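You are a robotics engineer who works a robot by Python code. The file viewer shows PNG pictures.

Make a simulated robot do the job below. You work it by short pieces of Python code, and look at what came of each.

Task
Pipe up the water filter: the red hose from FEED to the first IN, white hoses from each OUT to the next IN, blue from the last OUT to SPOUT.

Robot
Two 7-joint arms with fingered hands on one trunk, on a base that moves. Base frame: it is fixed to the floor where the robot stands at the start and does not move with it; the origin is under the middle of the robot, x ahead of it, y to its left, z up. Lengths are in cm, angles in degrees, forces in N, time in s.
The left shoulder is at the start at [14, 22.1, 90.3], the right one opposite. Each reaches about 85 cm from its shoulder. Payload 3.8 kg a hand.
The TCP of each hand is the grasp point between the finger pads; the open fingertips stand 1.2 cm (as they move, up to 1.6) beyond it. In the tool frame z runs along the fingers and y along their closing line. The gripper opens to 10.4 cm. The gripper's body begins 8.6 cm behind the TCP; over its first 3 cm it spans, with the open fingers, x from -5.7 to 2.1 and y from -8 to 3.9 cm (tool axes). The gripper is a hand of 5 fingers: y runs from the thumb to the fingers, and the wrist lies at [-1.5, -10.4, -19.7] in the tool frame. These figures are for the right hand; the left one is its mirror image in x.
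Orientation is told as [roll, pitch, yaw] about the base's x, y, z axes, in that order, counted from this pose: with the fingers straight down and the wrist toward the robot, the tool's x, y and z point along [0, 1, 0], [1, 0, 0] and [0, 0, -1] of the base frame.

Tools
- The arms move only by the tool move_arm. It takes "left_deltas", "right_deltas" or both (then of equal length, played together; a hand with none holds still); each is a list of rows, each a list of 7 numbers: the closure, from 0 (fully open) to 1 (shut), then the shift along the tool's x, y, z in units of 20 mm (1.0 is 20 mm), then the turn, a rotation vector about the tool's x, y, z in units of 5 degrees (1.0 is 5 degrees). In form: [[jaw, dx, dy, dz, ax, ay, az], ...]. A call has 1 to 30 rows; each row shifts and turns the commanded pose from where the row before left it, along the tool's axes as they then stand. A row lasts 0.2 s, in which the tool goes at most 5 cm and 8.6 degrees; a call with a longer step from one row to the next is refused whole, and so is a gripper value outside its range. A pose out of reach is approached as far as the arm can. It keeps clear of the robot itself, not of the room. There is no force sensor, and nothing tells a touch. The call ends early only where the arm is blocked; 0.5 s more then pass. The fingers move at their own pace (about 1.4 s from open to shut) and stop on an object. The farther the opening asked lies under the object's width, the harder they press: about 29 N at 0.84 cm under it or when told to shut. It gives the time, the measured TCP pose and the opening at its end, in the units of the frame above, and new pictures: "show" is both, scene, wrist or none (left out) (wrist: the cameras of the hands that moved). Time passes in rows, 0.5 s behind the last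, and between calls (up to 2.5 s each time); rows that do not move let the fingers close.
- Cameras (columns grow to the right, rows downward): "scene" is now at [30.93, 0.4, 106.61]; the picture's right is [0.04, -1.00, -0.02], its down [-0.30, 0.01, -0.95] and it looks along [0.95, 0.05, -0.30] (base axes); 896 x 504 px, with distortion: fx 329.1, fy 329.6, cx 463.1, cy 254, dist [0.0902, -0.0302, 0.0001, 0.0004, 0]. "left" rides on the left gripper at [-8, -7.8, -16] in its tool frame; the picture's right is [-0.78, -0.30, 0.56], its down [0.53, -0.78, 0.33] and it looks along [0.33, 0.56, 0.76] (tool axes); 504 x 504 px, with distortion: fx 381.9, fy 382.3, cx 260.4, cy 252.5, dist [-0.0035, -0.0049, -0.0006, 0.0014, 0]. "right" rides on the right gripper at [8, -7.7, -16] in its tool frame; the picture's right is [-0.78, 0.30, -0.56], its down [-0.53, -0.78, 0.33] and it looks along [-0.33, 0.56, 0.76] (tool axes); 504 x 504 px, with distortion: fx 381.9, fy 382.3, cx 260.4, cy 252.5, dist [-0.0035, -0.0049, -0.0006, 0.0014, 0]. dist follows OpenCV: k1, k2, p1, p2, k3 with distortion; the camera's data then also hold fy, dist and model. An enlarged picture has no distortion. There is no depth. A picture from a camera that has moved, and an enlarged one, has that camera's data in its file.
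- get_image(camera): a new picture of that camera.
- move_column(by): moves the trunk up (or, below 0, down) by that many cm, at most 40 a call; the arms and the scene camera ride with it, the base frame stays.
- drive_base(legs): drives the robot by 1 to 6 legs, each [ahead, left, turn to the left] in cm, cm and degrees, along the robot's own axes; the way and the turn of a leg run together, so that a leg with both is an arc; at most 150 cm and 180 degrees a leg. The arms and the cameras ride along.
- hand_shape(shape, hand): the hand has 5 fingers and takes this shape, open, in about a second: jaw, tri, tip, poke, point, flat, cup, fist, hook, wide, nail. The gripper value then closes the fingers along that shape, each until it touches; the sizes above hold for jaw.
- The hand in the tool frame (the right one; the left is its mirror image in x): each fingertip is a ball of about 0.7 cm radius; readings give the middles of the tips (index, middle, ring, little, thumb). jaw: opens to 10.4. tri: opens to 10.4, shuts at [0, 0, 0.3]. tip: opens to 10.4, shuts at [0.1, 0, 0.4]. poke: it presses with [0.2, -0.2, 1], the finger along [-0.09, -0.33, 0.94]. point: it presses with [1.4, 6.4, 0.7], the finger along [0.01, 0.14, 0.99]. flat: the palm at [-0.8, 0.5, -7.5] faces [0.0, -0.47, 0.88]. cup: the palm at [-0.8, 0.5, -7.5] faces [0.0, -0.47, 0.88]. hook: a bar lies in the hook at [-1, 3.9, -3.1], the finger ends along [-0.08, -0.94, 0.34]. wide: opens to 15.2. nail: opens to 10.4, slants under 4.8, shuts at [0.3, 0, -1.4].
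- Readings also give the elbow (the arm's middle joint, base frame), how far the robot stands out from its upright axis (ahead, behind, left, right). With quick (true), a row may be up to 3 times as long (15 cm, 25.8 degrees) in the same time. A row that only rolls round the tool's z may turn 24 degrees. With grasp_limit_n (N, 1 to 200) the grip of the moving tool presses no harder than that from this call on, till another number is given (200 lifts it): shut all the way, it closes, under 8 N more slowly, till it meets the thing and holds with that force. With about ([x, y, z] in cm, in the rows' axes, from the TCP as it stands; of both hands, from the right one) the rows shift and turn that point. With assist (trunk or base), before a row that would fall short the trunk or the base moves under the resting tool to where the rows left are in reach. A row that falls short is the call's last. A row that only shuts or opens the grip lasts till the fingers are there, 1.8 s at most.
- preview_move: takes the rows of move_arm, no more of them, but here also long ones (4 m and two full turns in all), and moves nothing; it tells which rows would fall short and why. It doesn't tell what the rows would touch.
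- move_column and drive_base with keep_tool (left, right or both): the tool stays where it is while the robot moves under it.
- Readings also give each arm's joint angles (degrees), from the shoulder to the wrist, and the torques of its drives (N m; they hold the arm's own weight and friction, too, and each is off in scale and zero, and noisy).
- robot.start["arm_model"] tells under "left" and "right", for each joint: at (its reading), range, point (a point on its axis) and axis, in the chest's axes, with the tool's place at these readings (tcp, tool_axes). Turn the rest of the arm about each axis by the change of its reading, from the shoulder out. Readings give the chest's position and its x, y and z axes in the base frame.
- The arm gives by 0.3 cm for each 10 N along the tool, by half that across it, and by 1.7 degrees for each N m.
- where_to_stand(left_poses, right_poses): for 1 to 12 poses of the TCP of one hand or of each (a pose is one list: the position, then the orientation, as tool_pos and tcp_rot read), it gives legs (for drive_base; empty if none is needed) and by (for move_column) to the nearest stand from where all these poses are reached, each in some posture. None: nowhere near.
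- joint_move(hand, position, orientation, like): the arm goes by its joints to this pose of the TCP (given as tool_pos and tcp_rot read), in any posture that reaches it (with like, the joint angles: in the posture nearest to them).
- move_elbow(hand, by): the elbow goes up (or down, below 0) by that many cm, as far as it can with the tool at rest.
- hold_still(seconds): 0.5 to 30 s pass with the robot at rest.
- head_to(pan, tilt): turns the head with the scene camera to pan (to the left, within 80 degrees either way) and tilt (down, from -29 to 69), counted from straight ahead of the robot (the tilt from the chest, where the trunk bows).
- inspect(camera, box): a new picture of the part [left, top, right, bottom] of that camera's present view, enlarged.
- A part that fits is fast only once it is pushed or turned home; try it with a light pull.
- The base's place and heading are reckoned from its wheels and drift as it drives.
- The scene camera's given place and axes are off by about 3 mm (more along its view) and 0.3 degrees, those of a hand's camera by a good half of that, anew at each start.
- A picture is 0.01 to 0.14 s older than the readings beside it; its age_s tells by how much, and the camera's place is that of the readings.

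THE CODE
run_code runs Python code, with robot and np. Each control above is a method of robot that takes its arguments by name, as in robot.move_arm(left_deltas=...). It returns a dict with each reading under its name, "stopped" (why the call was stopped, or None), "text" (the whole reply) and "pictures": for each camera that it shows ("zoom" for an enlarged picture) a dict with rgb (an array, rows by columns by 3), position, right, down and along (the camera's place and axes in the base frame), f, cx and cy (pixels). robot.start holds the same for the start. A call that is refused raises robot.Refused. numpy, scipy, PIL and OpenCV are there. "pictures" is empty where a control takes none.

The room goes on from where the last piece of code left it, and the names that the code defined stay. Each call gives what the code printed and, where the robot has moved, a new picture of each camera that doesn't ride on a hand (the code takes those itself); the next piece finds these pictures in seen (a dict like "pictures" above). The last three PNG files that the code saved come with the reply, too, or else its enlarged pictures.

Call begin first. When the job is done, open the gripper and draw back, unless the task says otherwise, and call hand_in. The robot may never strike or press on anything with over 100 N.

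Request:
begin()

```text
The code runs in /workdir/runs/start0.
clock: 0.0
left_tool_pos: [55.87, 20.53, 98.27]
left_tcp_rot: [0.0, -0.1, 0.0]
left_width: 10.39
left_shape: jaw
left_fingertips: [[-0.61, 5.77, 0.28], [1.17, 5.84, 0.47], [2.88, 5.88, 0.0], [4.24, 5.65, -1.88], [0.03, -5.93, 0.14]]
left_joint angles: [121.6, 46.7, -43.7, 106.6, 73.1, -115.2, 46.9]
left_joint torques: [17.41, 0.27, 5.83, -1.48, -0.27, 0.4, -0.03]
left_elbow: [35.26, 41.92, 94.12]
right_tool_pos: [45.66, -19.66, 107.86]
right_tcp_rot: [-0.1, 0.1, 0.0]
right_width: 10.35
right_shape: jaw
right_fingertips: [[0.59, 5.78, 0.29], [-1.06, 5.97, 0.39], [-2.78, 5.85, 0.02], [-4.3, 5.7, -1.85], [-0.02, -5.88, 0.2]]
right_joint angles: [158.7, 51.8, -66.6, 103.9, 99.6, -115.2, 54.7]
right_joint torques: [8.38, -4.09, 5.47, -2.93, -0.57, 0.76, 0.08]
right_elbow: [28.44, -43.1, 104.49]
trunk travel left (down, up): [-2.5, 43.1]
robot x, y, heading: [0.22, 0.23, -0.2]
stands out: [63.5, 31.6, 50.0, 51.0]
chest position: [10.54, -0.02, 92.17]
chest axes: [[0.8861, 0.0, -0.4635], [0.0, 1.0, 0.0], [0.4635, 0.0, 0.8861]]
head pan, tilt: [2.7, -9.9]
at 0 s; pictures: scene
```

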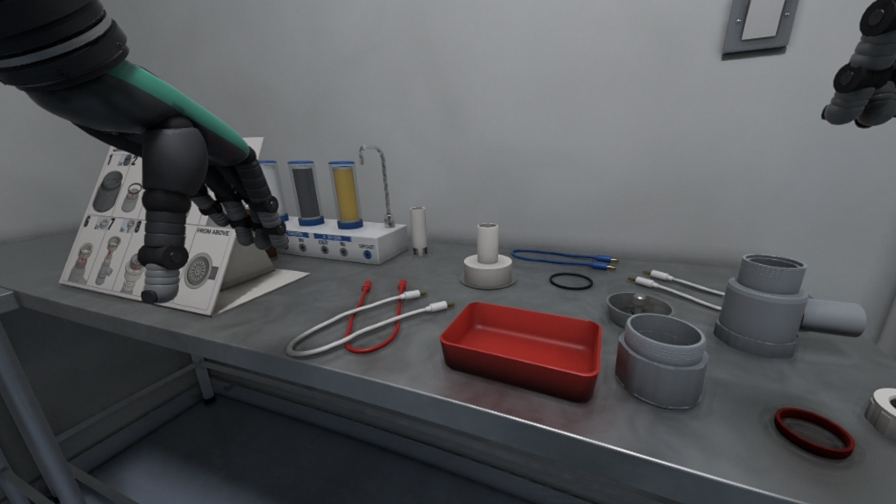

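```python
print({k:v for k,v in robot.start.items() if k not in('pictures','text')})
p=robot.start['pictures']['scene']
print({k:v for k,v in p.items() if k!='rgb'})
r=robot.inspect(camera='scene',box=[240,130,440,290])
r=robot.inspect(camera='scene',box=[270,250,490,380])
r=robot.inspect(camera='scene',box=[490,220,780,350])
```

```text
{'stopped': None, 'clock': 0.0, 'left_tool_pos': [55.87, 20.53, 98.27], 'left_tcp_rot': [0.0, -0.1, 0.0], 'left_width': 10.39, 'left_shape': 'jaw', 'left_fingertips': [[-0.61, 5.77, 0.28], [1.17, 5.84, 0.47], [2.88, 5.88, 0.0], [4.24, 5.65, -1.88], [0.03, -5.93, 0.14]], 'left_joint angles': [121.6, 46.7, -43.7, 106.6, 73.1, -115.2, 46.9], 'left_joint torques': [17.41, 0.27, 5.83, -1.48, -0.27, 0.4, -0.03], 'left_elbow': [35.26, 41.92, 94.12], 'right_tool_pos': [45.66, -19.66, 107.86], 'right_tcp_rot': [-0.1, 0.1, 0.0], 'right_width': 10.35, 'right_shape': 'jaw', 'right_fingertips': [[0.59, 5.78, 0.29], [-1.06, 5.97, 0.39], [-2.78, 5.85, 0.02], [-4.3, 5.7, -1.85], [-0.02, -5.88, 0.2]], 'right_joint angles': [158.7, 51.8, -66.6, 103.9, 99.6, -115.2, 54.7], 'right_joint torques': [8.38, -4.09, 5.47, -2.93, -0.57, 0.76, 0.08], 'right_elbow': [28.44, -43.1, 104.49], 'trunk travel left (down, up)': [-2.5, 43.1], 'robot x, y, heading': [0.22, 0.23, -0.2], 'stands out': [63.5, 31.6, 50.0, 51.0], 'chest position': [10.54, -0.02, 92.17], 'chest axes': [[0.8861, 0.0, -0.4635], [0.0, 1.0, 0.0], [0.4635, 0.0, 0.8861]], 'head pan, tilt': [2.7, -9.9], 'arm_model': {'left': {'at': [121.57, 46.73, -43.67, 106.56, 73.09, -115.17, 46.93], 'range': [[-66.0, 170.0], [-23.0, 147.0], [-147.0, 147.0], [2.0, 144.0], [-164.0, 164.0], [-115.0, 115.0], [-172.0, 172.0]], 'point': [[3.95, 15.21, 0.01], [3.95, 22.11, 0.01], [9.07, 28.49, 3.16], [21.15, 41.97, 13.1],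 [21.6, 36.7, 22.63], [18.94, 21.95, 39.15], [23.91, 21.95, 36.79]], 'axis': [[0.0, -1.0, 0.0], [-0.5239, 0.0, 0.8518], [-0.5838, -0.7281, -0.3591], [0.8104, -0.4958, -0.3122], [0.1191, 0.6612, -0.7407], [-0.3132, -0.6829, -0.6599], [-0.9034, 0.0, 0.4288]], 'slides': [False, False, False, False, False, False, False], 'tcp': [37.33, 20.45, 26.51], 'tool_axes': [[-0.0001, 1.0, 0.0], [0.8861, 0.0001, 0.4634], [0.4634, 0.0, -0.8861]]}, 'right': {'at': [158.74, 51.84, -66.56, 103.88, 99.61, -115.17, 54.65], 'range': [[-66.0, 170.0], [-23.0, 147.0], [-147.0, 147.0], [2.0, 144.0], [-164.0, 164.0], [-115.0, 115.0], [-172.0, 172.0]], 'point': [[3.95, -15.21, 0.01], [3.95, -22.11, 0.01], [5.91, -29.0, 5.06], [10.17, -43.39, 19.24], [9.05, -37.49, 28.35], [5.48, -21.01, 42.94], [10.45, -21.01, 40.58]], 'axis': [[0.0, -1.0, 0.0], [0.9321, 0.0, -0.3622], [0.2238, -0.7863, 0.5759], [-0.9685, -0.2458, 0.0407], [-0.16, 0.739, 0.6544], [0.35, -0.5774, 0.7376], [0.9034, -0.0001, -0.4288]], 'slides': [False, False, False, False, False, False, False], 'tcp': [23.88, -19.52, 30.3], 'tool_axes': [[-0.0005, 1.0, -0.0013], [0.8861, 0.001, 0.4634], [0.4634, -0.0009, -0.8861]]}}}
{'position': array([ 30.93,   0.4 , 106.61]), 'right': array([ 0.0414, -0.9989, -0.0216]), 'down': array([-0.305 ,  0.008 , -0.9523]), 'along': array([ 0.9514,  0.046 , -0.3044]), 'f': 329.1, 'cx': 463.1, 'cy': 254.0, 'fy': 329.6, 'dist': array([ 0.0902, -0.0302,  0.0001,  0.0004,  0.    ]), 'model': 'radial', 'age_s': 0.074}
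at 0 s; pictures: 002_zoom.png, 003_zoom.png, 004_zoom.png
```

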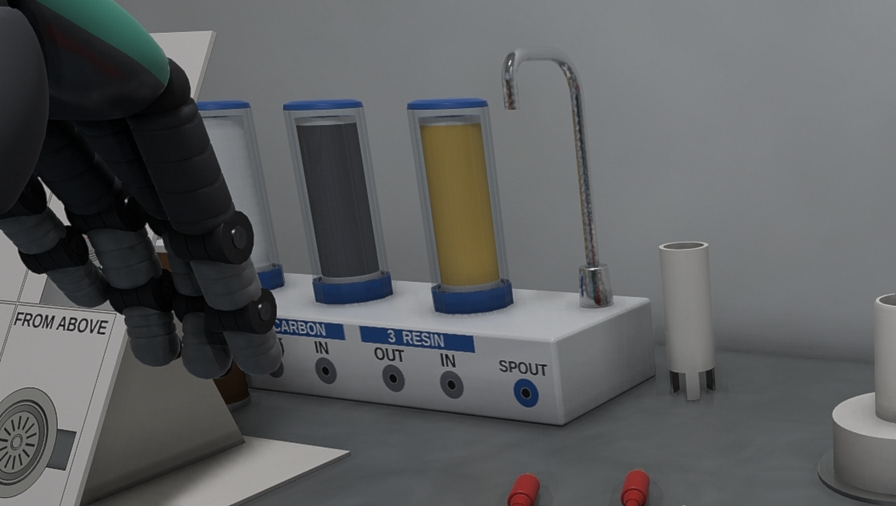

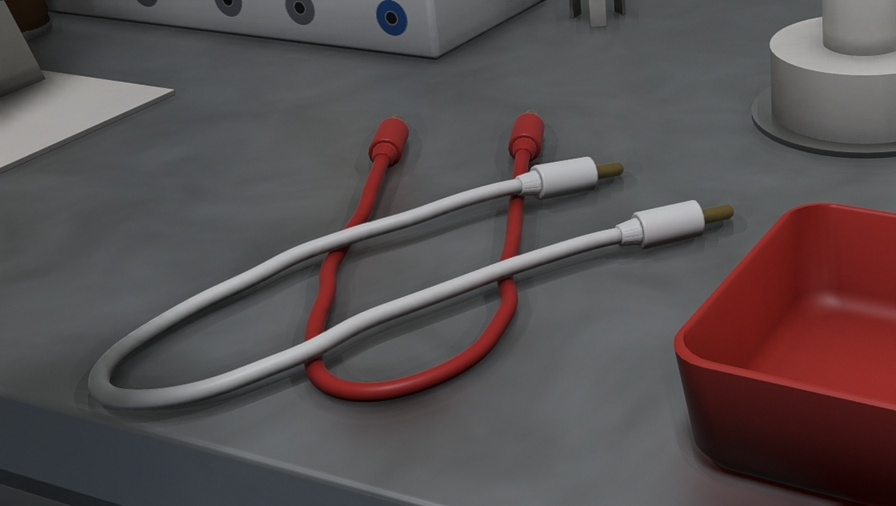

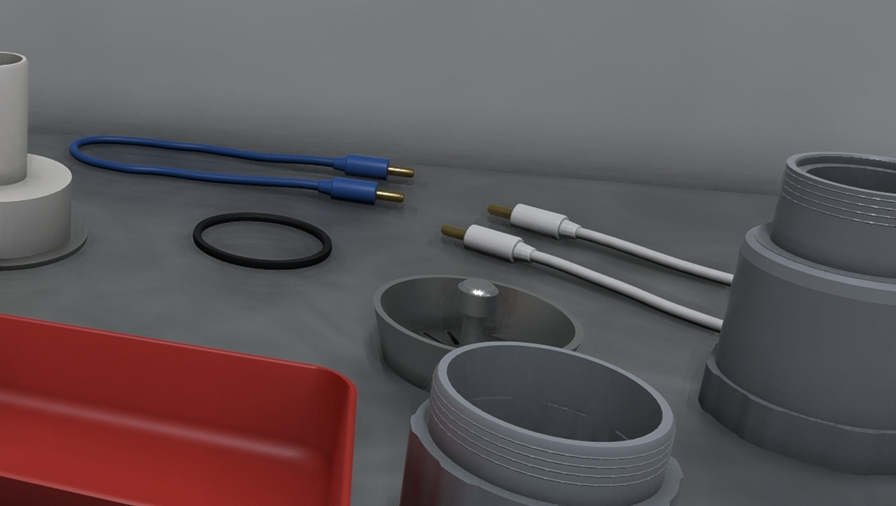

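```python
import numpy as np, cv2
from PIL import Image
from scipy.spatial.transform import Rotation as Rot
np.set_printoptions(precision=2,suppress=True,linewidth=150)
P0=robot.start['pictures']['scene']
def save(p,name):
    Image.fromarray(p['rgb'] if isinstance(p,dict) else p).save(name)
def ray(p,uv):
    u,v=uv
    fy=p.get('fy',p['f'])
    if p.get('dist') is not None and np.any(np.array(p['dist'])!=0):
        K=np.array([[p['f'],0,p['cx']],[0,fy,p['cy']],[0,0,1.]])
        x,y=cv2.undistortPointsIter(np.array([[[u,v]]],float),K,np.array(p['dist'],float),None,None,(3,50,1e-9))[0,0]
    else:
        x,y=(u-p['cx'])/p['f'],(v-p['cy'])/fy
    d=x*np.array(p['right'])+y*np.array(p['down'])+np.array(p['along'])
    return np.array(p['position'],float),d/np.linalg.norm(d)
def onz(p,uv,z):
    o,d=ray(p,uv); return o+d*(z-o[2])/d[2]
def onplane(p,uv,q,n):
    o,d=ray(p,uv); return o+d*np.dot(np.array(q)-o,n)/np.dot(d,n)
def proj(p,X):
    X=np.atleast_2d(np.array(X,float))-np.array(p['position'])
    c=np.stack([X@np.array(p['right']),X@np.array(p['down']),X@np.array(p['along'])],1)
    K=np.array([[p['f'],0,p['cx']],[0,p.get('fy',p['f']),p['cy']],[0,0,1.]])
    d=np.array(p['dist'],float) if p.get('dist') is not None else np.zeros(5)
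    return cv2.projectPoints(c,np.zeros(3),np.zeros(3),K,d)[0][:,0,:].squeeze()
def tri(*obs):
    A=np.zeros((3,3));b=np.zeros(3);rs=[]
    for p,uv in obs:
        o,d=ray(p,uv);M=np.eye(3)-np.outer(d,d);A+=M;b+=M@o;rs.append((o,d))
    X=np.linalg.solve(A,b)
    return X,[round(float(np.linalg.norm(np.cross(X-o,d))),2) for o,d in rs]
r=robot.move_column(by=25)
print(r['text'])
r=robot.head_to(pan=15,tilt=20)
print(r['text'])
P1=r['pictures']['scene']
```

```text
clock: 3.6
left_tool_pos: [56.09, 20.42, 123.16]
left_tcp_rot: [0.0, -0.1, 0.0]
left_width: 10.39
left_shape: jaw
left_fingertips: [[-0.61, 5.77, 0.28], [1.17, 5.84, 0.47], [2.88, 5.88, 0.0], [4.24, 5.65, -1.88], [0.03, -5.93, 0.14]]
left_joint angles: [87.9, 35.1, -38.6, 91.1, 53.4, -108.7, 33.4]
left_joint torques: [22.02, 0.39, 5.88, 1.08, -0.08, 0.43, -0.04]
left_elbow: [28.23, 37.47, 119.24]
right_tool_pos: [45.84, -19.59, 132.76]
right_tcp_rot: [-0.1, 0.3, -0.1]
right_width: 10.35
right_shape: jaw
right_fingertips: [[0.59, 5.78, 0.29], [-1.06, 5.97, 0.39], [-2.78, 5.85, 0.02], [-4.3, 5.7, -1.85], [-0.02, -5.88, 0.2]]
right_joint angles: [111.3, 43.3, -51.2, 97.1, 76.9, -115.4, 45.7]
right_joint torques: [12.14, -2.01, 6.89, -0.92, -0.46, 0.73, 0.04]
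right_elbow: [25.15, -40.42, 128.33]
trunk travel left (down, up): [-27.5, 18.1]
robot x, y, heading: [0.23, 0.23, -0.2]
stands out: [63.6, 31.6, 45.4, 48.4]
chest position: [-0.25, -0.03, 120.29]
chest axes: [[0.996, 0.0, -0.0892], [0.0, 1.0, 0.0], [0.0892, 0.0, 0.996]]
head pan, tilt: [2.7, -9.9]
clock: 4.9
left_tool_pos: [55.97, 20.35, 123.22]
left_tcp_rot: [0.0, -0.1, 0.0]
left_width: 10.39
left_shape: jaw
left_fingertips: [[-0.61, 5.77, 0.28], [1.17, 5.84, 0.47], [2.88, 5.88, 0.0], [4.24, 5.65, -1.88], [0.03, -5.93, 0.14]]
left_joint angles: [88.0, 35.0, -38.6, 91.0, 53.5, -108.8, 33.4]
left_joint torques: [21.83, 0.57, 5.85, 1.35, -0.16, 0.47, 0.0]
left_elbow: [28.63, 37.68, 118.98]
right_tool_pos: [45.61, -19.5, 132.91]
right_tcp_rot: [-0.1, 0.2, -0.1]
right_width: 10.35
right_shape: jaw
right_fingertips: [[0.59, 5.78, 0.29], [-1.06, 5.97, 0.39], [-2.78, 5.85, 0.02], [-4.3, 5.7, -1.85], [-0.02, -5.88, 0.2]]
right_joint angles: [111.4, 43.2, -51.2, 97.0, 76.9, -115.4, 45.7]
right_joint torques: [11.84, -1.82, 6.85, -0.74, -0.46, 0.87, 0.07]
right_elbow: [24.71, -40.5, 128.21]
trunk travel left (down, up): [-27.5, 18.1]
robot x, y, heading: [0.22, 0.23, -0.2]
stands out: [63.5, 31.6, 45.3, 48.4]
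chest position: [-0.44, -0.07, 120.26]
chest axes: [[0.9961, 0.0, -0.0884], [0.0, 1.0, 0.0], [0.0884, 0.0, 0.9961]]
head pan, tilt: [15.0, 20.0]
at 5 s; pictures: scene
```

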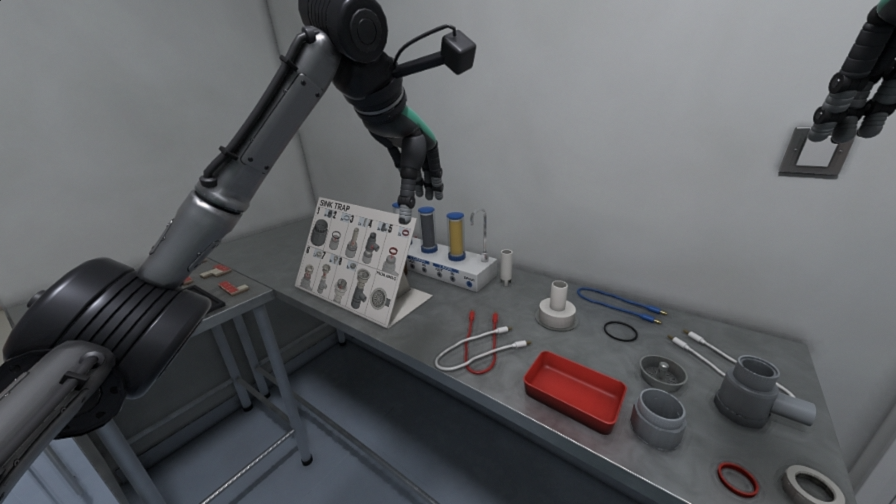

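```python
L1=robot.get_image(camera='left')['pictures']['left']; save(L1,'l.png')
R1=robot.get_image(camera='right')['pictures']['right']; save(R1,'r.png')
z=robot.inspect(camera='scene',box=[280,170,560,350])['pictures']['zoom'];Z1=z;save(z,'z.png')
for p in (P1,L1,R1,Z1): print({k:v for k,v in p.items() if k!='rgb'})
```

```text
{'position': array([ 13.09,   2.42, 136.73]), 'right': array([ 0.26, -0.97, -0.02]), 'down': array([-0.41, -0.09, -0.91]), 'along': array([ 0.87,  0.24, -0.42]), 'f': 329.1, 'cx': 463.1, 'cy': 254.0, 'fy': 329.6, 'dist': array([ 0.09, -0.03,  0.  ,  0.  ,  0.  ]), 'model': 'radial', 'age_s': 0.085}
{'position': array([ 48.14,  12.51, 139.2 ]), 'right': array([-0.3 , -0.78, -0.56]), 'down': array([-0.78,  0.54, -0.33]), 'along': array([ 0.56,  0.33, -0.76]), 'f': 381.9, 'cx': 260.4, 'cy': 252.5, 'fy': 382.3, 'dist': array([-0., -0., -0.,  0.,  0.]), 'model': 'radial', 'age_s': 0.068}
{'position': array([ 37.88, -11.7 , 148.88]), 'right': array([ 0.3 , -0.78,  0.56]), 'down': array([-0.78, -0.53, -0.33]), 'along': array([ 0.55, -0.34, -0.76]), 'f': 381.9, 'cx': 260.4, 'cy': 252.5, 'fy': 382.3, 'dist': array([-0., -0., -0.,  0.,  0.]), 'model': 'radial', 'age_s': 0.081}
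{'position': array([ 13.09,   2.42, 136.73]), 'right': array([ 0.26, -0.97, -0.02]), 'down': array([-0.41, -0.09, -0.91]), 'along': array([ 0.87,  0.24, -0.42]), 'f': 933.0, 'cx': 565.2, 'cy': 236.1, 'age_s': 0.085}
at 5 s; pictures: l.png, r.png, z.png
```

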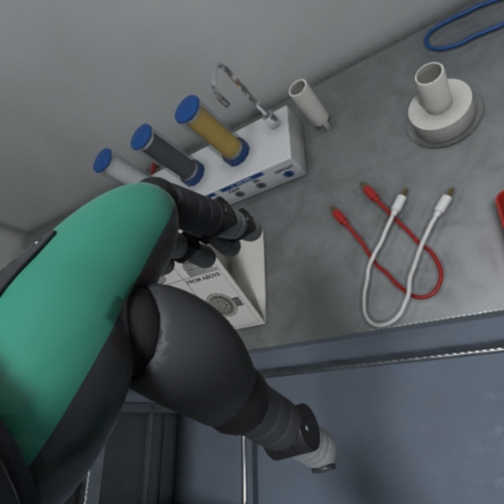

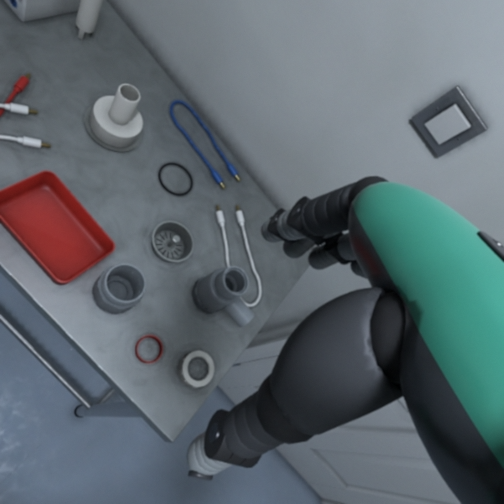

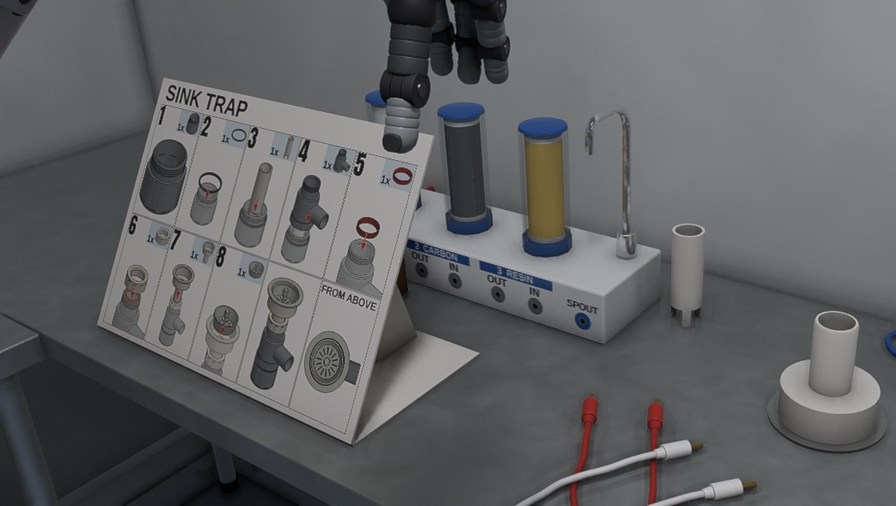

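```python
print('filter corner',tri((Z1,(602,344)),(L1,(306,174)),(P0,(378.5,265))))
print('white tip',tri((Z1,(756,484)),(L1,(453,189)),(R1,(51,146)),(P0,(453,305))))
print('card FR',tri((Z1,(353,443)),(L1,(266,324)),(P0,(212,316))))
print('card BR',tri((Z1,(479,353)),(P0,(309,273))))
print('card FL',tri((Z1,(98,324)),(P0,(60,283))))
print('card TR',tri((Z1,(433,135)),(P0,(263,138))))
print('spout',tri((Z1,(583,321)),(L1,(289,174)),(P0,(367.5,255))))
print('red ring',tri((P1,(738,479)),(R1,(150,348)),(P0,(813,433))))
print('black ring',tri((P1,(621,331)),(R1,(175,179)),(P0,(571,281))))
```

```text
filter corner (array([98.86, 22.33, 82.6 ]), [0.18, 0.21, 0.13])
white tip (array([78.61,  4.33, 83.1 ]), [0.18, 0.27, 0.21, 0.31])
card FR (array([75.91, 40.98, 82.85]), [0.27, 0.15, 0.18])
card BR (array([94.05, 35.18, 82.65]), [0.12, 0.12])
card FL (array([90.55, 81.43, 82.36]), [0.05, 0.05])
card TR (array([ 90.86,  36.94, 108.52]), [0.1, 0.1])
spout (array([99.66, 24.76, 84.69]), [0.17, 0.13, 0.15])
red ring (array([ 55.87, -27.77,  82.61]), [0.2, 0.09, 0.13])
black ring (array([ 88.82, -16.65,  82.85]), [0.28, 0.25, 0.17])
at 5 s; pictures: none, as the robot has not moved
```

```python
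TZ=82.5
def ortho(p,x0,x1,y0,y1,z=TZ,s=6,grid=10):
    # image: up=+x, left=+y
    xs=np.arange(x1,x0,-1/s);ys=np.arange(y1,y0,-1/s)
    X,Y=np.meshgrid(xs,ys,indexing='ij')
    pts=np.stack([X.ravel(),Y.ravel(),np.full(X.size,z)],1)
    uv=proj(p,pts).reshape(X.shape+(2,)).astype(np.float32)
    c=((pts-p['position'])@p['along']).reshape(X.shape)
    uv[c<=1]=-1
    im=cv2.remap(np.ascontiguousarray(p['rgb']),uv[...,0],uv[...,1],cv2.INTER_CUBIC)
    for x in np.arange(np.ceil(x0/grid)*grid,x1,grid):
        r_=int((x1-x)*s);cv2.line(im,(0,r_),(im.shape[1],r_),(0,255,255),1) if False else None
        cv2.putText(im,'%d'%x,(2,r_+4),0,0.4,(255,255,0),1)
        for y in np.arange(np.ceil(y0/grid)*grid,y1,grid):
            cv2.drawMarker(im,(int((y1-y)*s),r_),(0,255,255),0,5,1)
    for y in np.arange(np.ceil(y0/grid)*grid,y1,grid):
        cv2.putText(im,'%d'%y,(int((y1-y)*s)-8,12),0,0.4,(255,255,0),1)
    return im
save(ortho(P1,20,140,-60,110),'o.png')
save(ortho(L1,50,130,-30,70,s=8),'o2.png')
save(ortho(R1,30,120,-70,30,s=8),'o3.png')
```

```text
at 5 s; pictures: o.png, o2.png, o3.png
```

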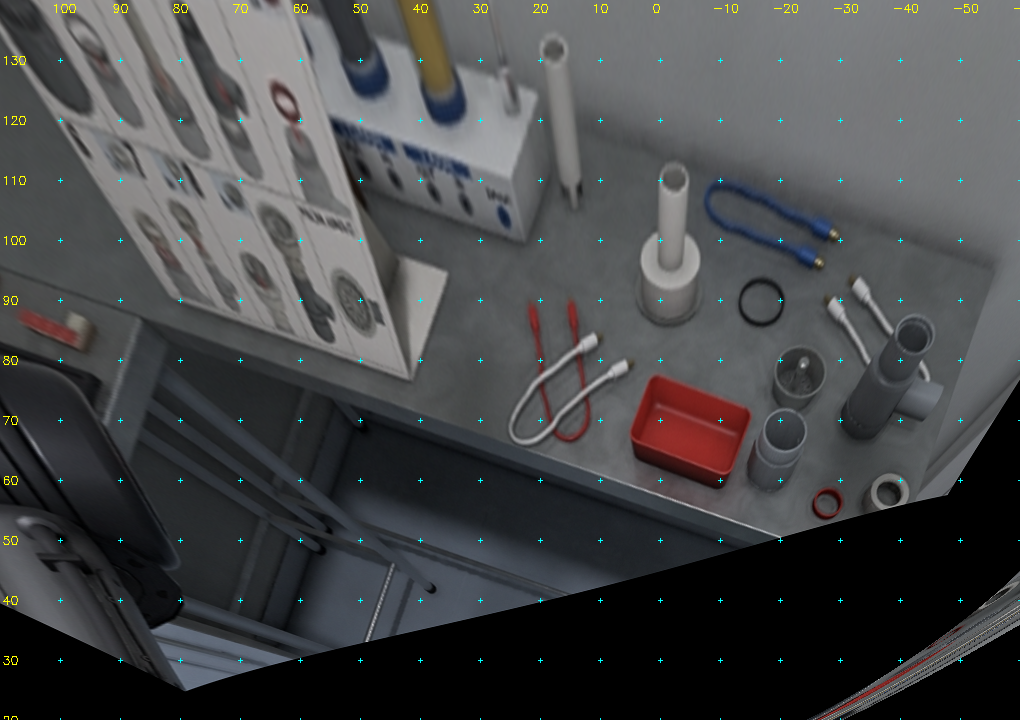

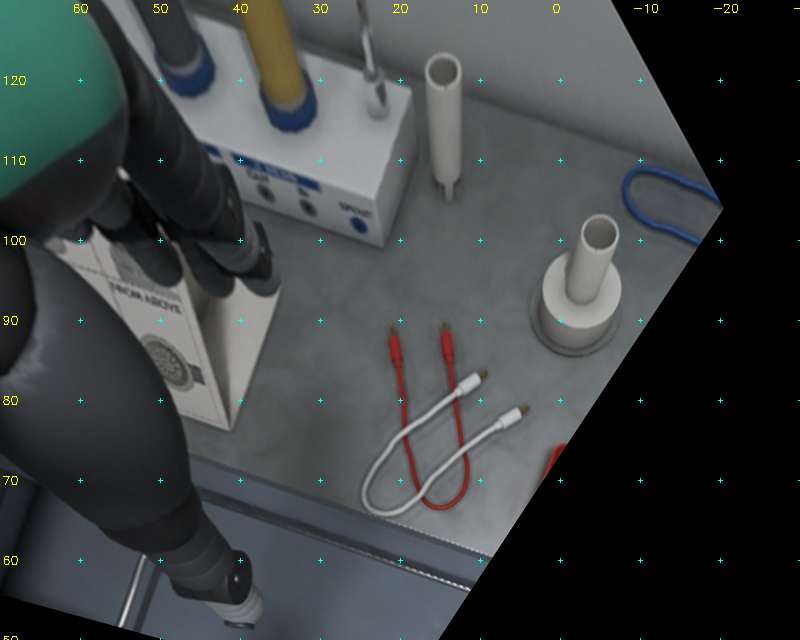

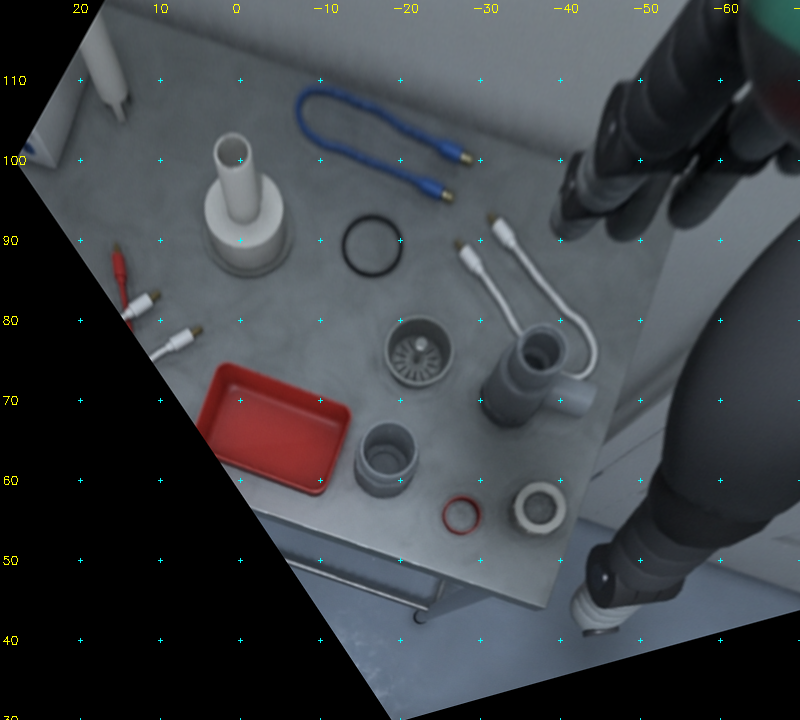

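```python
r=robot.head_to(pan=60,tilt=40);Pa=r['pictures']['scene'];save(Pa,'a.png')
r=robot.head_to(pan=-50,tilt=40);Pb=r['pictures']['scene'];save(Pb,'b.png')
r=robot.head_to(pan=10,tilt=65);Pc=r['pictures']['scene']
```

```text
at 10 s; pictures: scene, a.png, b.png
```

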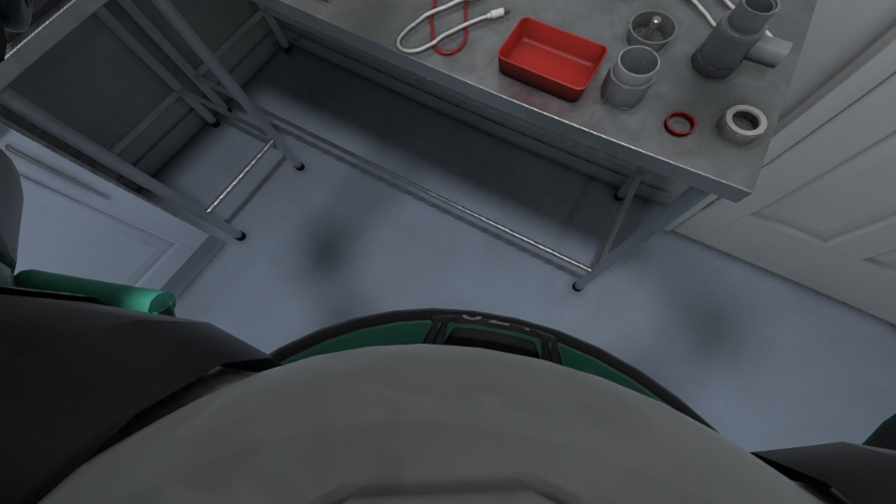

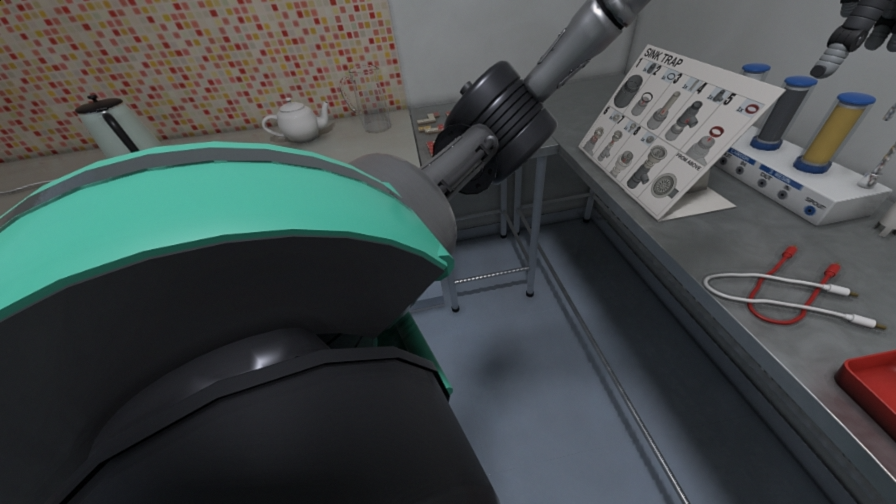

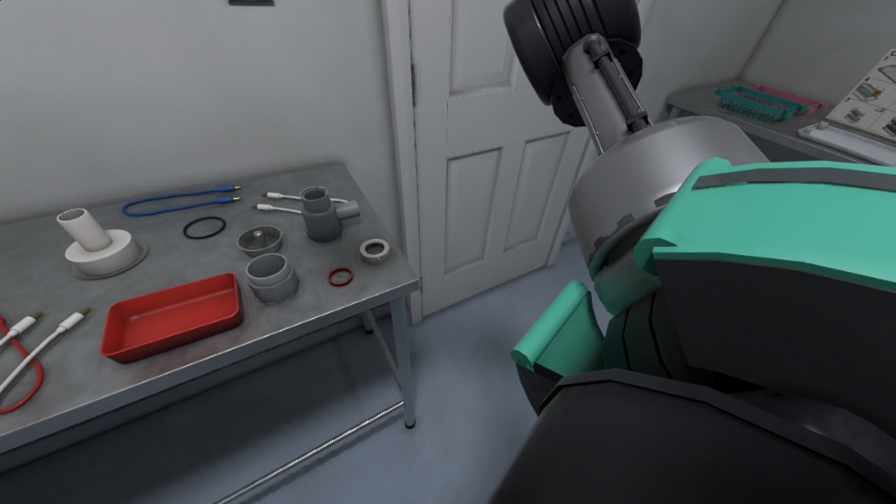

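```python
TH=np.radians(-19.0)
def uv_(X):
    X=np.array(X,float);c,s=np.cos(TH),np.sin(TH)
    return np.array([X[0]*c+X[1]*s,-X[0]*s+X[1]*c,*X[2:]])
def xy_(U):
    U=np.array(U,float);c,s=np.cos(TH),np.sin(TH)
    return np.array([U[0]*c-U[1]*s,U[0]*s+U[1]*c,*U[2:]])
for n,p,uv in [('side leg far',Pc,(300,168)),('side leg near',Pc,(241,237)),('right leg',Pc,(577,288)),('side leg far',Pa,(530,295)),('side near',Pa,(455,310)),('rl',Pb,(410,428)),('base front',Pc,(480,310))]:
    X=onz(p,uv,0);print(n,X,uv_(X))
for n,p,uv in [('side table corner',Pa,(556,143)),('side table corner',P1,(272,292)),('tbl corner',Pb,(418,281)),('tbl corner',Pc,(750,192)),('tbl back corner',Pb,(344,163)),('edge',Pc,(400,55)),('edge',Pc,(270,0)),('edge',Pa,(700,290)),('edge',Pa,(896,468))]:
    X=onz(p,uv,TZ);print(n,X,uv_(X))
print(tri((Pc,(591,271)),(Pb,(404,403))))
```

```text
side leg far [84.73 92.01  0.  ] [ 50.15 114.58   0.  ]
side leg near [ 47.86 104.65   0.  ] [ 11.18 114.53   0.  ]
right leg [ 49.15 -36.38   0.  ] [ 58.31 -18.4    0.  ]
side leg far [85.54 92.32  0.  ] [ 50.83 115.14   0.  ]
side near [ 48.04 105.36   0.  ] [ 11.12 115.26   0.  ]
rl [ 47.94 -35.5    0.  ] [ 56.88 -17.96   0.  ]
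base front [33.73  0.45  0.  ] [31.74 11.41  0.  ]
side table corner [87.14 88.47 82.5 ] [ 53.59 112.02  82.5 ]
side table corner [85.57 85.46 82.5 ] [ 53.09 108.66  82.5 ]
tbl corner [ 43.55 -37.82  82.5 ] [ 53.49 -21.58  82.5 ]
tbl corner [ 44.14 -37.71  82.5 ] [ 54.02 -21.28  82.5 ]
tbl back corner [ 93.78 -55.93  82.5 ] [106.88 -22.35  82.5 ]
edge [64.7  23.71 82.5 ] [53.46 43.48 82.5 ]
edge [74.15 52.89 82.5 ] [52.89 74.15 82.5 ]
edge [64.61 24.   82.5 ] [53.27 43.73 82.5 ]
edge [56.98 -5.02 82.5 ] [55.51 13.81 82.5 ]
(array([ 49.59, -34.99,  20.02]), [0.31, 0.31])
at 10 s; pictures: none, as the robot has not moved
```

```python
R0=np.array([[0,1,0],[1,0,0],[0,0,-1.]]).T
def rpy2R(a): return Rot.from_euler('xyz',a,degrees=True).as_matrix()@R0
def R2rpy(R): return Rot.from_matrix(R@R0.T).as_euler('xyz',degrees=True)
S={}
def upd(r):
    for k,v in r.items():
        if k not in('pictures','text'): S[k]=v
    if r.get('stopped'): print('STOPPED:',r['stopped'])
    return r
def pose(h): return np.array(S[h+'_tool_pos'],float),rpy2R(S[h+'_tcp_rot'])
def goto_base(u,v,hd):
    x,y,h=S['robot x, y, heading'];T=xy_([u,v]);d=T-np.array([x,y]);a=np.radians(h)
    return x,y,h,d
upd(r)
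x,y,h=S['robot x, y, heading']
# turn first, then shift
r=upd(robot.drive_base(legs=[[0,0,-19-h]]))
x,y,h=S['robot x, y, heading'];cur=uv_([x,y]);print(cur,h)
r=upd(robot.drive_base(legs=[[10-cur[0],55-cur[1],0]]))
print(r['text'])
r=upd(robot.head_to(pan=5,tilt=30));P2=r['pictures']['scene']
L2=robot.get_image(camera='left')['pictures']['left']; save(L2,'l.png')
```

```text
[-0.55  0.12] -19.2
clock: 15.3
left_tool_pos: [86.58, 47.57, 123.33]
left_tcp_rot: [0.0, -0.2, -18.9]
left_width: 10.39
left_shape: jaw
left_fingertips: [[-0.61, 5.77, 0.28], [1.17, 5.84, 0.47], [2.88, 5.88, 0.0], [4.24, 5.65, -1.88], [0.03, -5.93, 0.14]]
left_joint angles: [88.1, 35.0, -38.6, 91.0, 53.5, -108.8, 33.4]
left_joint torques: [22.08, 0.63, 6.0, 1.53, -0.28, 0.42, 0.0]
left_elbow: [66.36, 72.64, 119.03]
right_tool_pos: [64.0, 13.18, 132.92]
right_tcp_rot: [0.0, 0.2, -18.8]
right_width: 10.35
right_shape: jaw
right_fingertips: [[0.59, 5.78, 0.29], [-1.06, 5.97, 0.39], [-2.78, 5.85, 0.02], [-4.3, 5.7, -1.85], [-0.02, -5.88, 0.2]]
right_joint angles: [111.4, 43.2, -51.2, 97.0, 76.9, -115.4, 45.7]
right_joint torques: [11.29, -1.4, 6.97, -0.54, -0.42, 1.04, 0.08]
right_elbow: [37.8, 0.32, 128.23]
trunk travel left (down, up): [-27.5, 18.2]
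robot x, y, heading: [27.14, 46.92, -18.9]
stands out: [63.4, 36.7, 45.2, 48.6]
chest position: [26.76, 46.56, 120.28]
chest axes: [[0.9429, -0.3212, -0.0881], [0.3226, 0.9465, 0.0014], [0.083, -0.0297, 0.9961]]
head pan, tilt: [9.9, 65.1]
at 17 s; pictures: scene, l.png
```

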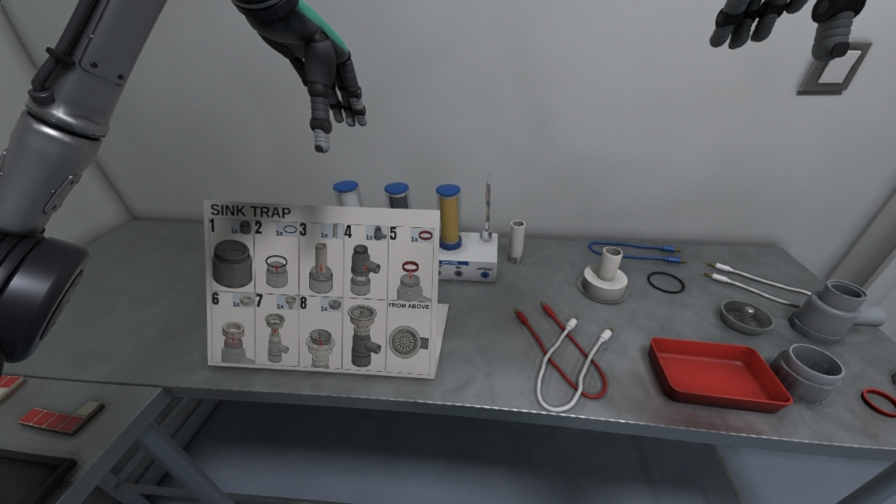

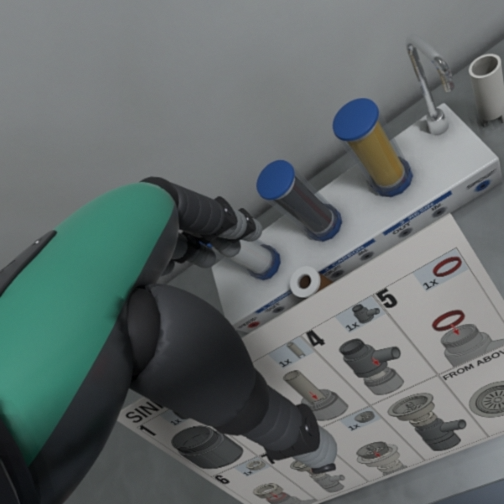

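```python
def rows_to(p0,Ra,p1,Rb,jaw,step=3.0,astep=6.0,n=None):
    dR=Rot.from_matrix(Ra.T@Rb).as_rotvec()
    N=n or max(1,int(np.ceil(max(np.linalg.norm(p1-p0)/step,np.degrees(np.linalg.norm(dR))/astep))))
    rows=[];R=Ra.copy()
    for i in range(N):
        d=R.T@((p1-p0)/N)
        rows.append([float(jaw)]+list(d/2.0)+list(np.degrees(dR)/N/5.0))
        R=R@Rot.from_rotvec(dR/N).as_matrix()
    return [[float(x) for x in r] for r in rows]
JAW={'left':0.0,'right':0.0}
def brief(h):
    p,R=pose(h)
    print(h,'uvz',uv_(p),'rpy',S[h+'_tcp_rot'],'w',S[h+'_width'],'elbow',uv_(S[h+'_elbow']),'q',S[h+'_joint angles'],'t',S['clock'])
def path_rows(h,wps,jaw=None,step=3.0,astep=6.0):
    p,R=pose(h);jaw=JAW[h] if jaw is None else jaw;rows=[]
    for q,Q in wps:
        q=p if q is None else np.array(q,float);Q=R if Q is None else Q
        rows+=rows_to(p,R,q,Q,jaw,step,astep);p,R=q,Q
    return rows
def prev(h,wps,**k):
    rows=path_rows(h,wps,step=15,astep=20)
    r=robot.preview_move(**{h+'_deltas':rows});return r['text']
def go(h,wps,jaw=None,step=3.0,astep=6.0,quiet=False,**k):
    if jaw is not None: JAW[h]=jaw
    rows=path_rows(h,wps,None,step,astep)
    for i in range(0,len(rows),30):
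        r=upd(robot.move_arm(**{h+'_deltas':rows[i:i+30]},**k))
        if r.get('stopped'): break
    if not quiet: brief(h)
    return r
CAM={'left':(np.array([-8,-7.8,-16.]),np.array([[-0.78,-0.30,0.56],[0.53,-0.78,0.33],[0.33,0.56,0.76]]).T),
     'right':(np.array([8,-7.7,-16.]),np.array([[-0.78,0.30,-0.56],[-0.53,-0.78,0.33],[-0.33,0.56,0.76]]).T)}
def img(c,name=None):
    p=robot.get_image(camera=c)['pictures'][c]
    if name: save(p,name)
    return p
def zoom(c,box,name=None):
    p=robot.inspect(camera=c,box=[int(b) for b in box])['pictures']['zoom']
    if name: save(p,name)
    return p
def Rt(roll,pitch,yaw):
    # orientation given in the table frame
    return Rot.from_euler('z',TH).as_matrix()@rpy2R([roll,pitch,yaw])
for h,p in(('left',L2),):
    P,R=pose(h);print(R.T@(p['position']-P),R.T@p['right'],R.T@p['down'],R.T@p['along'])
for rp in [(0,20,0),(0,30,0),(0,0,-60),(0,20,-45)]:
    R=Rt(*rp);print(rp,uv_(R@CAM['left'][0]),uv_(R@CAM['left'][1][:,2]))
    print(prev('left',[(xy_([82,75,120]),R)]))
```

```text
[ -7.92  -7.94 -16.03] [-0.78 -0.3   0.56] [ 0.54 -0.78  0.33] [0.33 0.56 0.76]
(0, 20, 0) [-1.86 -8.   17.7 ] [ 0.27  0.33 -0.91]
left hand would fall short: row 2 (row 2: the arm is stretched; short by 4.7 cm and 6.0 degrees; no clear posture reaches the last pose from here; it does with the base 10.0 cm ahead and 0.0 to the left and the trunk moved by 15.0; it does with the tool turned by [-10.0, -28.0, 0.0] degrees about the base axes; with assist the robot looks for a place from which the rows are in reach)
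left fingertips at the last pose, as now bent (base frame): [[106.8, 42.0, 117.8], [107.4, 43.5, 117.7], [108.2, 45.1, 118.0], [109.0, 46.4, 119.9], [96.6, 46.1, 121.9]]
(0, 30, 0) [ 1.25 -8.   17.76] [ 0.1   0.33 -0.94]
left hand would fall short: row 2 (row 2: the arm is stretched; short by 6.5 cm and 13.0 degrees; no clear posture reaches the last pose from here; it does with the base 20.0 cm ahead and 0.0 to the left; with assist the robot looks for a place from which the rows are in reach)
left fingertips at the last pose, as now bent (base frame): [[106.3, 42.1, 116.9], [106.9, 43.7, 116.8], [107.8, 45.2, 117.1], [108.9, 46.4, 118.9], [97.0, 46.0, 122.9]]
(0, 0, -60) [-10.83   2.75  16.  ] [ 0.57 -0.32 -0.76]
left hand would fall short: row 4 (row 4: the arm is stretched; short by 3.7 cm and 14.0 degrees; no clear posture reaches the last pose from here; it does with the base 10.0 cm ahead and 0.0 to the left and the trunk moved by 15.0; with assist the robot looks for a place from which the rows are in reach)
left fingertips at the last pose, as now bent (base frame): [[102.4, 38.5, 119.8], [104.1, 38.7, 119.7], [105.8, 38.9, 120.1], [107.2, 39.5, 122.0], [100.8, 50.1, 119.9]]
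(0, 20, -45) [-6.97 -4.34 17.7 ] [ 0.42  0.05 -0.91]
left hand would fall short: row 2, 3 (row 2: the arm is stretched; short by 0.3 cm and 1.0 degrees; no clear posture reaches the last pose from here; it does with the base 20.0 cm ahead and 0.0 to the left; with assist the robot looks for a place from which the rows are in reach)
left fingertips at the last pose, as now bent (base frame): [[103.7, 39.2, 117.8], [105.3, 39.9, 117.7], [106.9, 40.4, 118.0], [108.4, 40.7, 119.9], [99.5, 49.3, 121.9]]
at 17 s; pictures: scene
```

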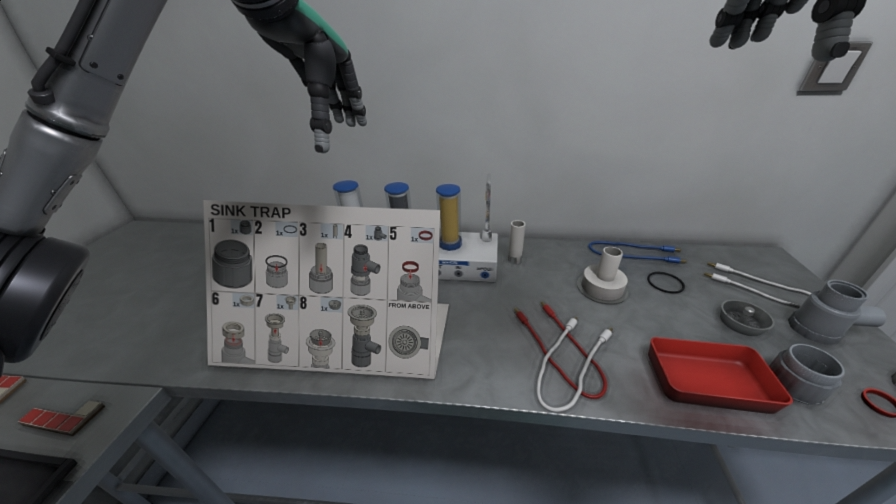

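```python
from scipy.optimize import least_squares
AM=robot.start['arm_model']
def chest(): return np.array(S['chest position'],float),np.array(S['chest axes'],float).T
def fk_chest(h,q):
    m=AM[h];T=np.eye(4);pts=[]
    for i in range(7):
        p=np.array(m['point'][i]);a=np.array(m['axis'][i]);a=a/np.linalg.norm(a)
        pts.append((T@np.r_[p,1])[:3])
        Ri=Rot.from_rotvec(a*np.radians(q[i]-m['at'][i])).as_matrix()
        Ti=np.eye(4);Ti[:3,:3]=Ri;Ti[:3,3]=p-Ri@p;T=T@Ti
    return (T@np.r_[m['tcp'],1])[:3],T[:3,:3]@np.array(m['tool_axes']).T,np.array(pts)
def fk(h,q,ch=None):
    c,C=ch or chest();p,R,pts=fk_chest(h,q);return c+C@p,C@R,c+pts@C.T
def ik(h,P,R,q0=None,ch=None,w=0.002):
    q0=np.array(S[h+'_joint angles'] if q0 is None else q0,float);rg=np.array(AM[h]['range'])
    lo,hi=rg[:,0]+1,rg[:,1]-1
    def f(q):
        p,Q,_=fk(h,q,ch);return np.r_[p-P,Rot.from_matrix(Q@R.T).as_rotvec()*30,w*(q-q0)]
    s=least_squares(f,np.clip(q0,lo+.1,hi-.1),bounds=(lo,hi));e=f(s.x)
    return s.x,np.linalg.norm(e[:3]),np.degrees(np.linalg.norm(e[3:6])/30)
for h in('left','right'):
    p,R,pts=fk(h,S[h+'_joint angles']);print(p,S[h+'_tool_pos'],R2rpy(R),pts[3],S[h+'_elbow'])
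x,y,hd=S['robot x, y, heading'];cur=uv_([x,y])
r=upd(robot.drive_base(legs=[[19-cur[0],0,0]]));print(uv_(S['robot x, y, heading'][:2]),S['stands out'])
for rp in [(0,0,90),(0,-20,90),(0,-20,75),(20,-20,90)]:
    R=Rt(*rp);print(rp,uv_(R@CAM['right'][0]),uv_(R@CAM['right'][1][:,2]))
    print(prev('right',[(xy_([80,50,112]),R)]))
```

```text
[ 86.5   47.76 123.37] [86.64, 47.77, 123.22] [ -0.06  -0.08 -18.87] [ 66.24  72.57 119.26] [66.36, 72.64, 119.03]
[ 64.03  13.26 132.96] [64.1, 13.28, 132.99] [ -0.06   0.17 -18.79] [ 37.71   0.14 128.2 ] [37.8, 0.32, 128.23]
[18.96 52.24] [63.8, 35.4, 45.3, 48.4]
(0, 0, 90) [-8.  -7.7 16. ] [ 0.33  0.56 -0.76]
every row is in reach
right fingertips at the last pose, as now bent (base frame): [[92.8, 27.1, 111.9], [94.5, 26.6, 111.8], [96.1, 26.1, 112.2], [97.4, 25.4, 114.1], [89.6, 15.8, 112.0]]
(0, -20, 90) [ -8.   -12.71  12.4 ] [ 0.33  0.79 -0.52]
every row is in reach
right fingertips at the last pose, as now bent (base frame): [[92.7, 26.8, 113.9], [94.4, 26.4, 113.9], [95.9, 25.7, 114.3], [97.1, 24.4, 116.0], [89.7, 16.2, 110.0]]
(0, -20, 75) [-11.02 -10.2   12.4 ] [ 0.52  0.67 -0.52]
every row is in reach
right fingertips at the last pose, as now bent (base frame): [[94.1, 26.3, 113.9], [95.6, 25.5, 113.9], [96.9, 24.4, 114.3], [97.7, 22.9, 116.0], [88.5, 16.8, 110.0]]
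(20, -20, 90) [ -2.05 -13.31  14.07] [ 0.05  0.81 -0.59]
right hand would fall short: row 5 (row 5: the arm is stretched; short by 2.5 cm and 7.0 degrees; no clear posture reaches the last pose from here; it does with the base 10.0 cm ahead and 0.0 to the left; it does with the tool turned by [13.0, -23.0, -14.0] degrees about the base axes; with assist the robot looks for a place from which the rows are in reach)
right fingertips at the last pose, as now bent (base frame): [[92.6, 26.8, 114.1], [94.2, 26.6, 113.5], [95.9, 26.1, 113.4], [97.6, 24.8, 114.5], [89.7, 16.2, 110.0]]
at 18 s; pictures: scene
```

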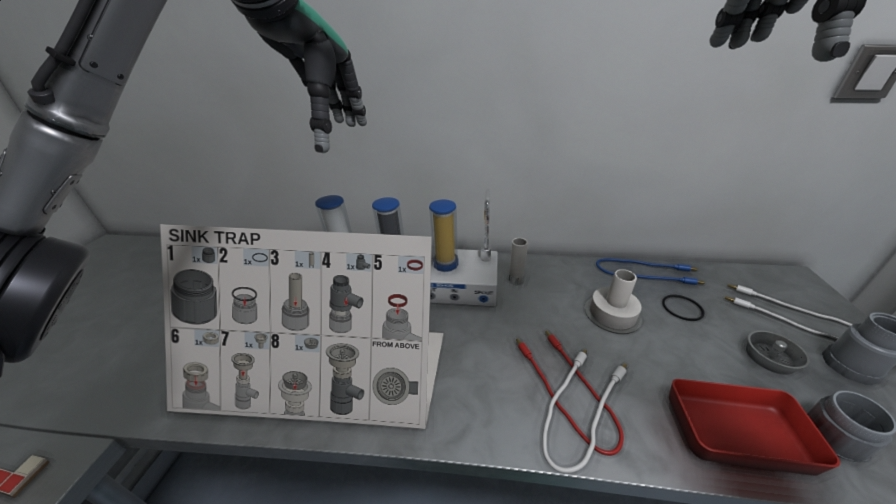

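```python
print(prev('left',[(xy_([82,80,120]),Rt(0,10,0))]))
print(prev('right',[(xy_([70,45,125]),Rt(0,-10,50)),(xy_([84,46,113]),Rt(0,-15,90))]))
```

```text
every row is in reach
left fingertips at the last pose, as now bent (base frame): [[108.3, 46.7, 118.9], [108.9, 48.3, 118.8], [109.6, 49.8, 119.2], [110.2, 51.2, 121.1], [97.6, 51.0, 121.0]]
right hand would fall short: row 6 (row 6: the arm is stretched; short by 0.7 cm and 1.0 degrees; no clear posture reaches the last pose from here; it does with the base 10.0 cm ahead and 0.0 to the left; it does with the tool turned by [13.0, -26.0, -5.0] degrees about the base axes; with assist the robot looks for a place from which the rows are in reach)
right fingertips at the last pose, as now bent (base frame): [[95.2, 21.9, 114.5], [96.9, 21.4, 114.4], [98.5, 20.8, 114.8], [99.7, 19.7, 116.6], [92.1, 11.0, 111.5]]
at 18 s; pictures: scene
```

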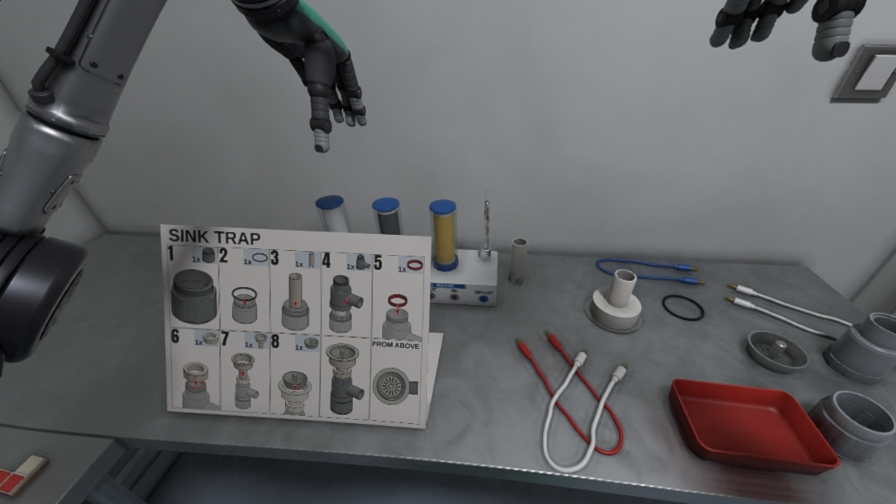

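```python
go('left',[(xy_([82,82,120]),Rt(0,10,0))])
L3=img('left','l.png')
go('right',[(xy_([70,42,125]),Rt(0,-10,50)),(xy_([81,40,108]),Rt(0,-15,90))])
R3=img('right','r.png')
```

```text
left uvz [ 81.49  81.87 120.08] rpy [0.3, 9.8, -19.0] w 10.39 elbow [ 48.32  88.56 122.46] q [94.9, 31.6, -43.9, 58.6, 53.6, -101.7, 13.3] t 19.4
right uvz [ 81.04  40.07 108.1 ] rpy [-0.2, -15.1, 71.3] w 10.37 elbow [ 50.58  21.66 117.3 ] q [85.5, 22.2, -49.0, 39.6, 105.6, -92.2, -72.3] t 23.2
at 23 s; pictures: scene, l.png, r.png
```

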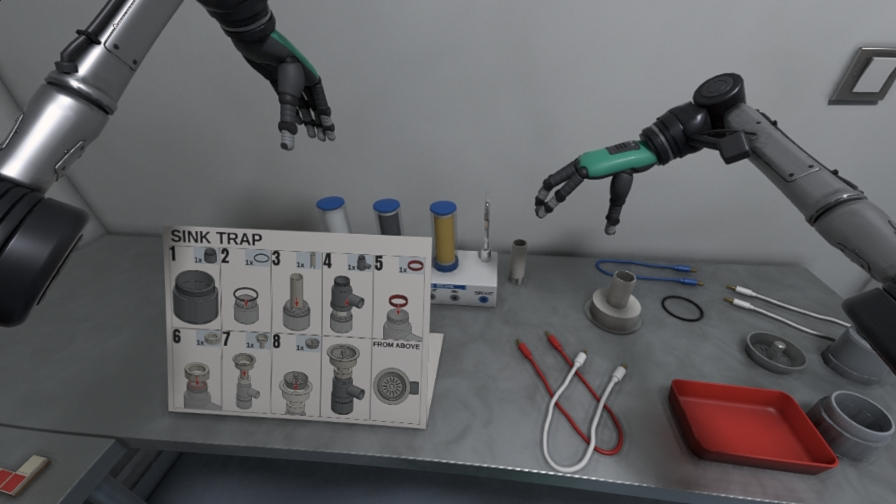

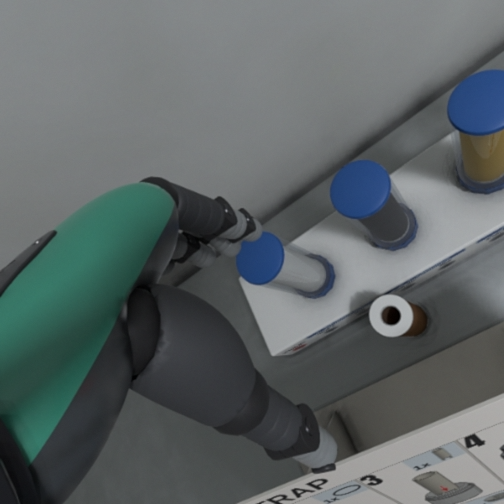

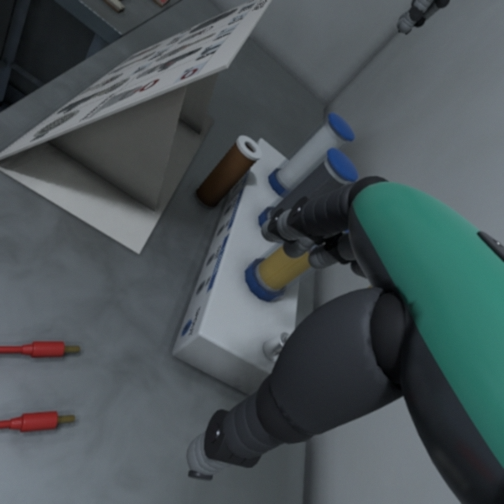

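```python
ZR=zoom('right',[140,110,330,370],'z1.png')
ZL=zoom('left',[250,220,504,474],'z2.png')
ZR2=zoom('right',[0,20,270,290],'z3.png')
P3=seen['scene']
```

```text
at 23 s; pictures: z1.png, z2.png, z3.png
```

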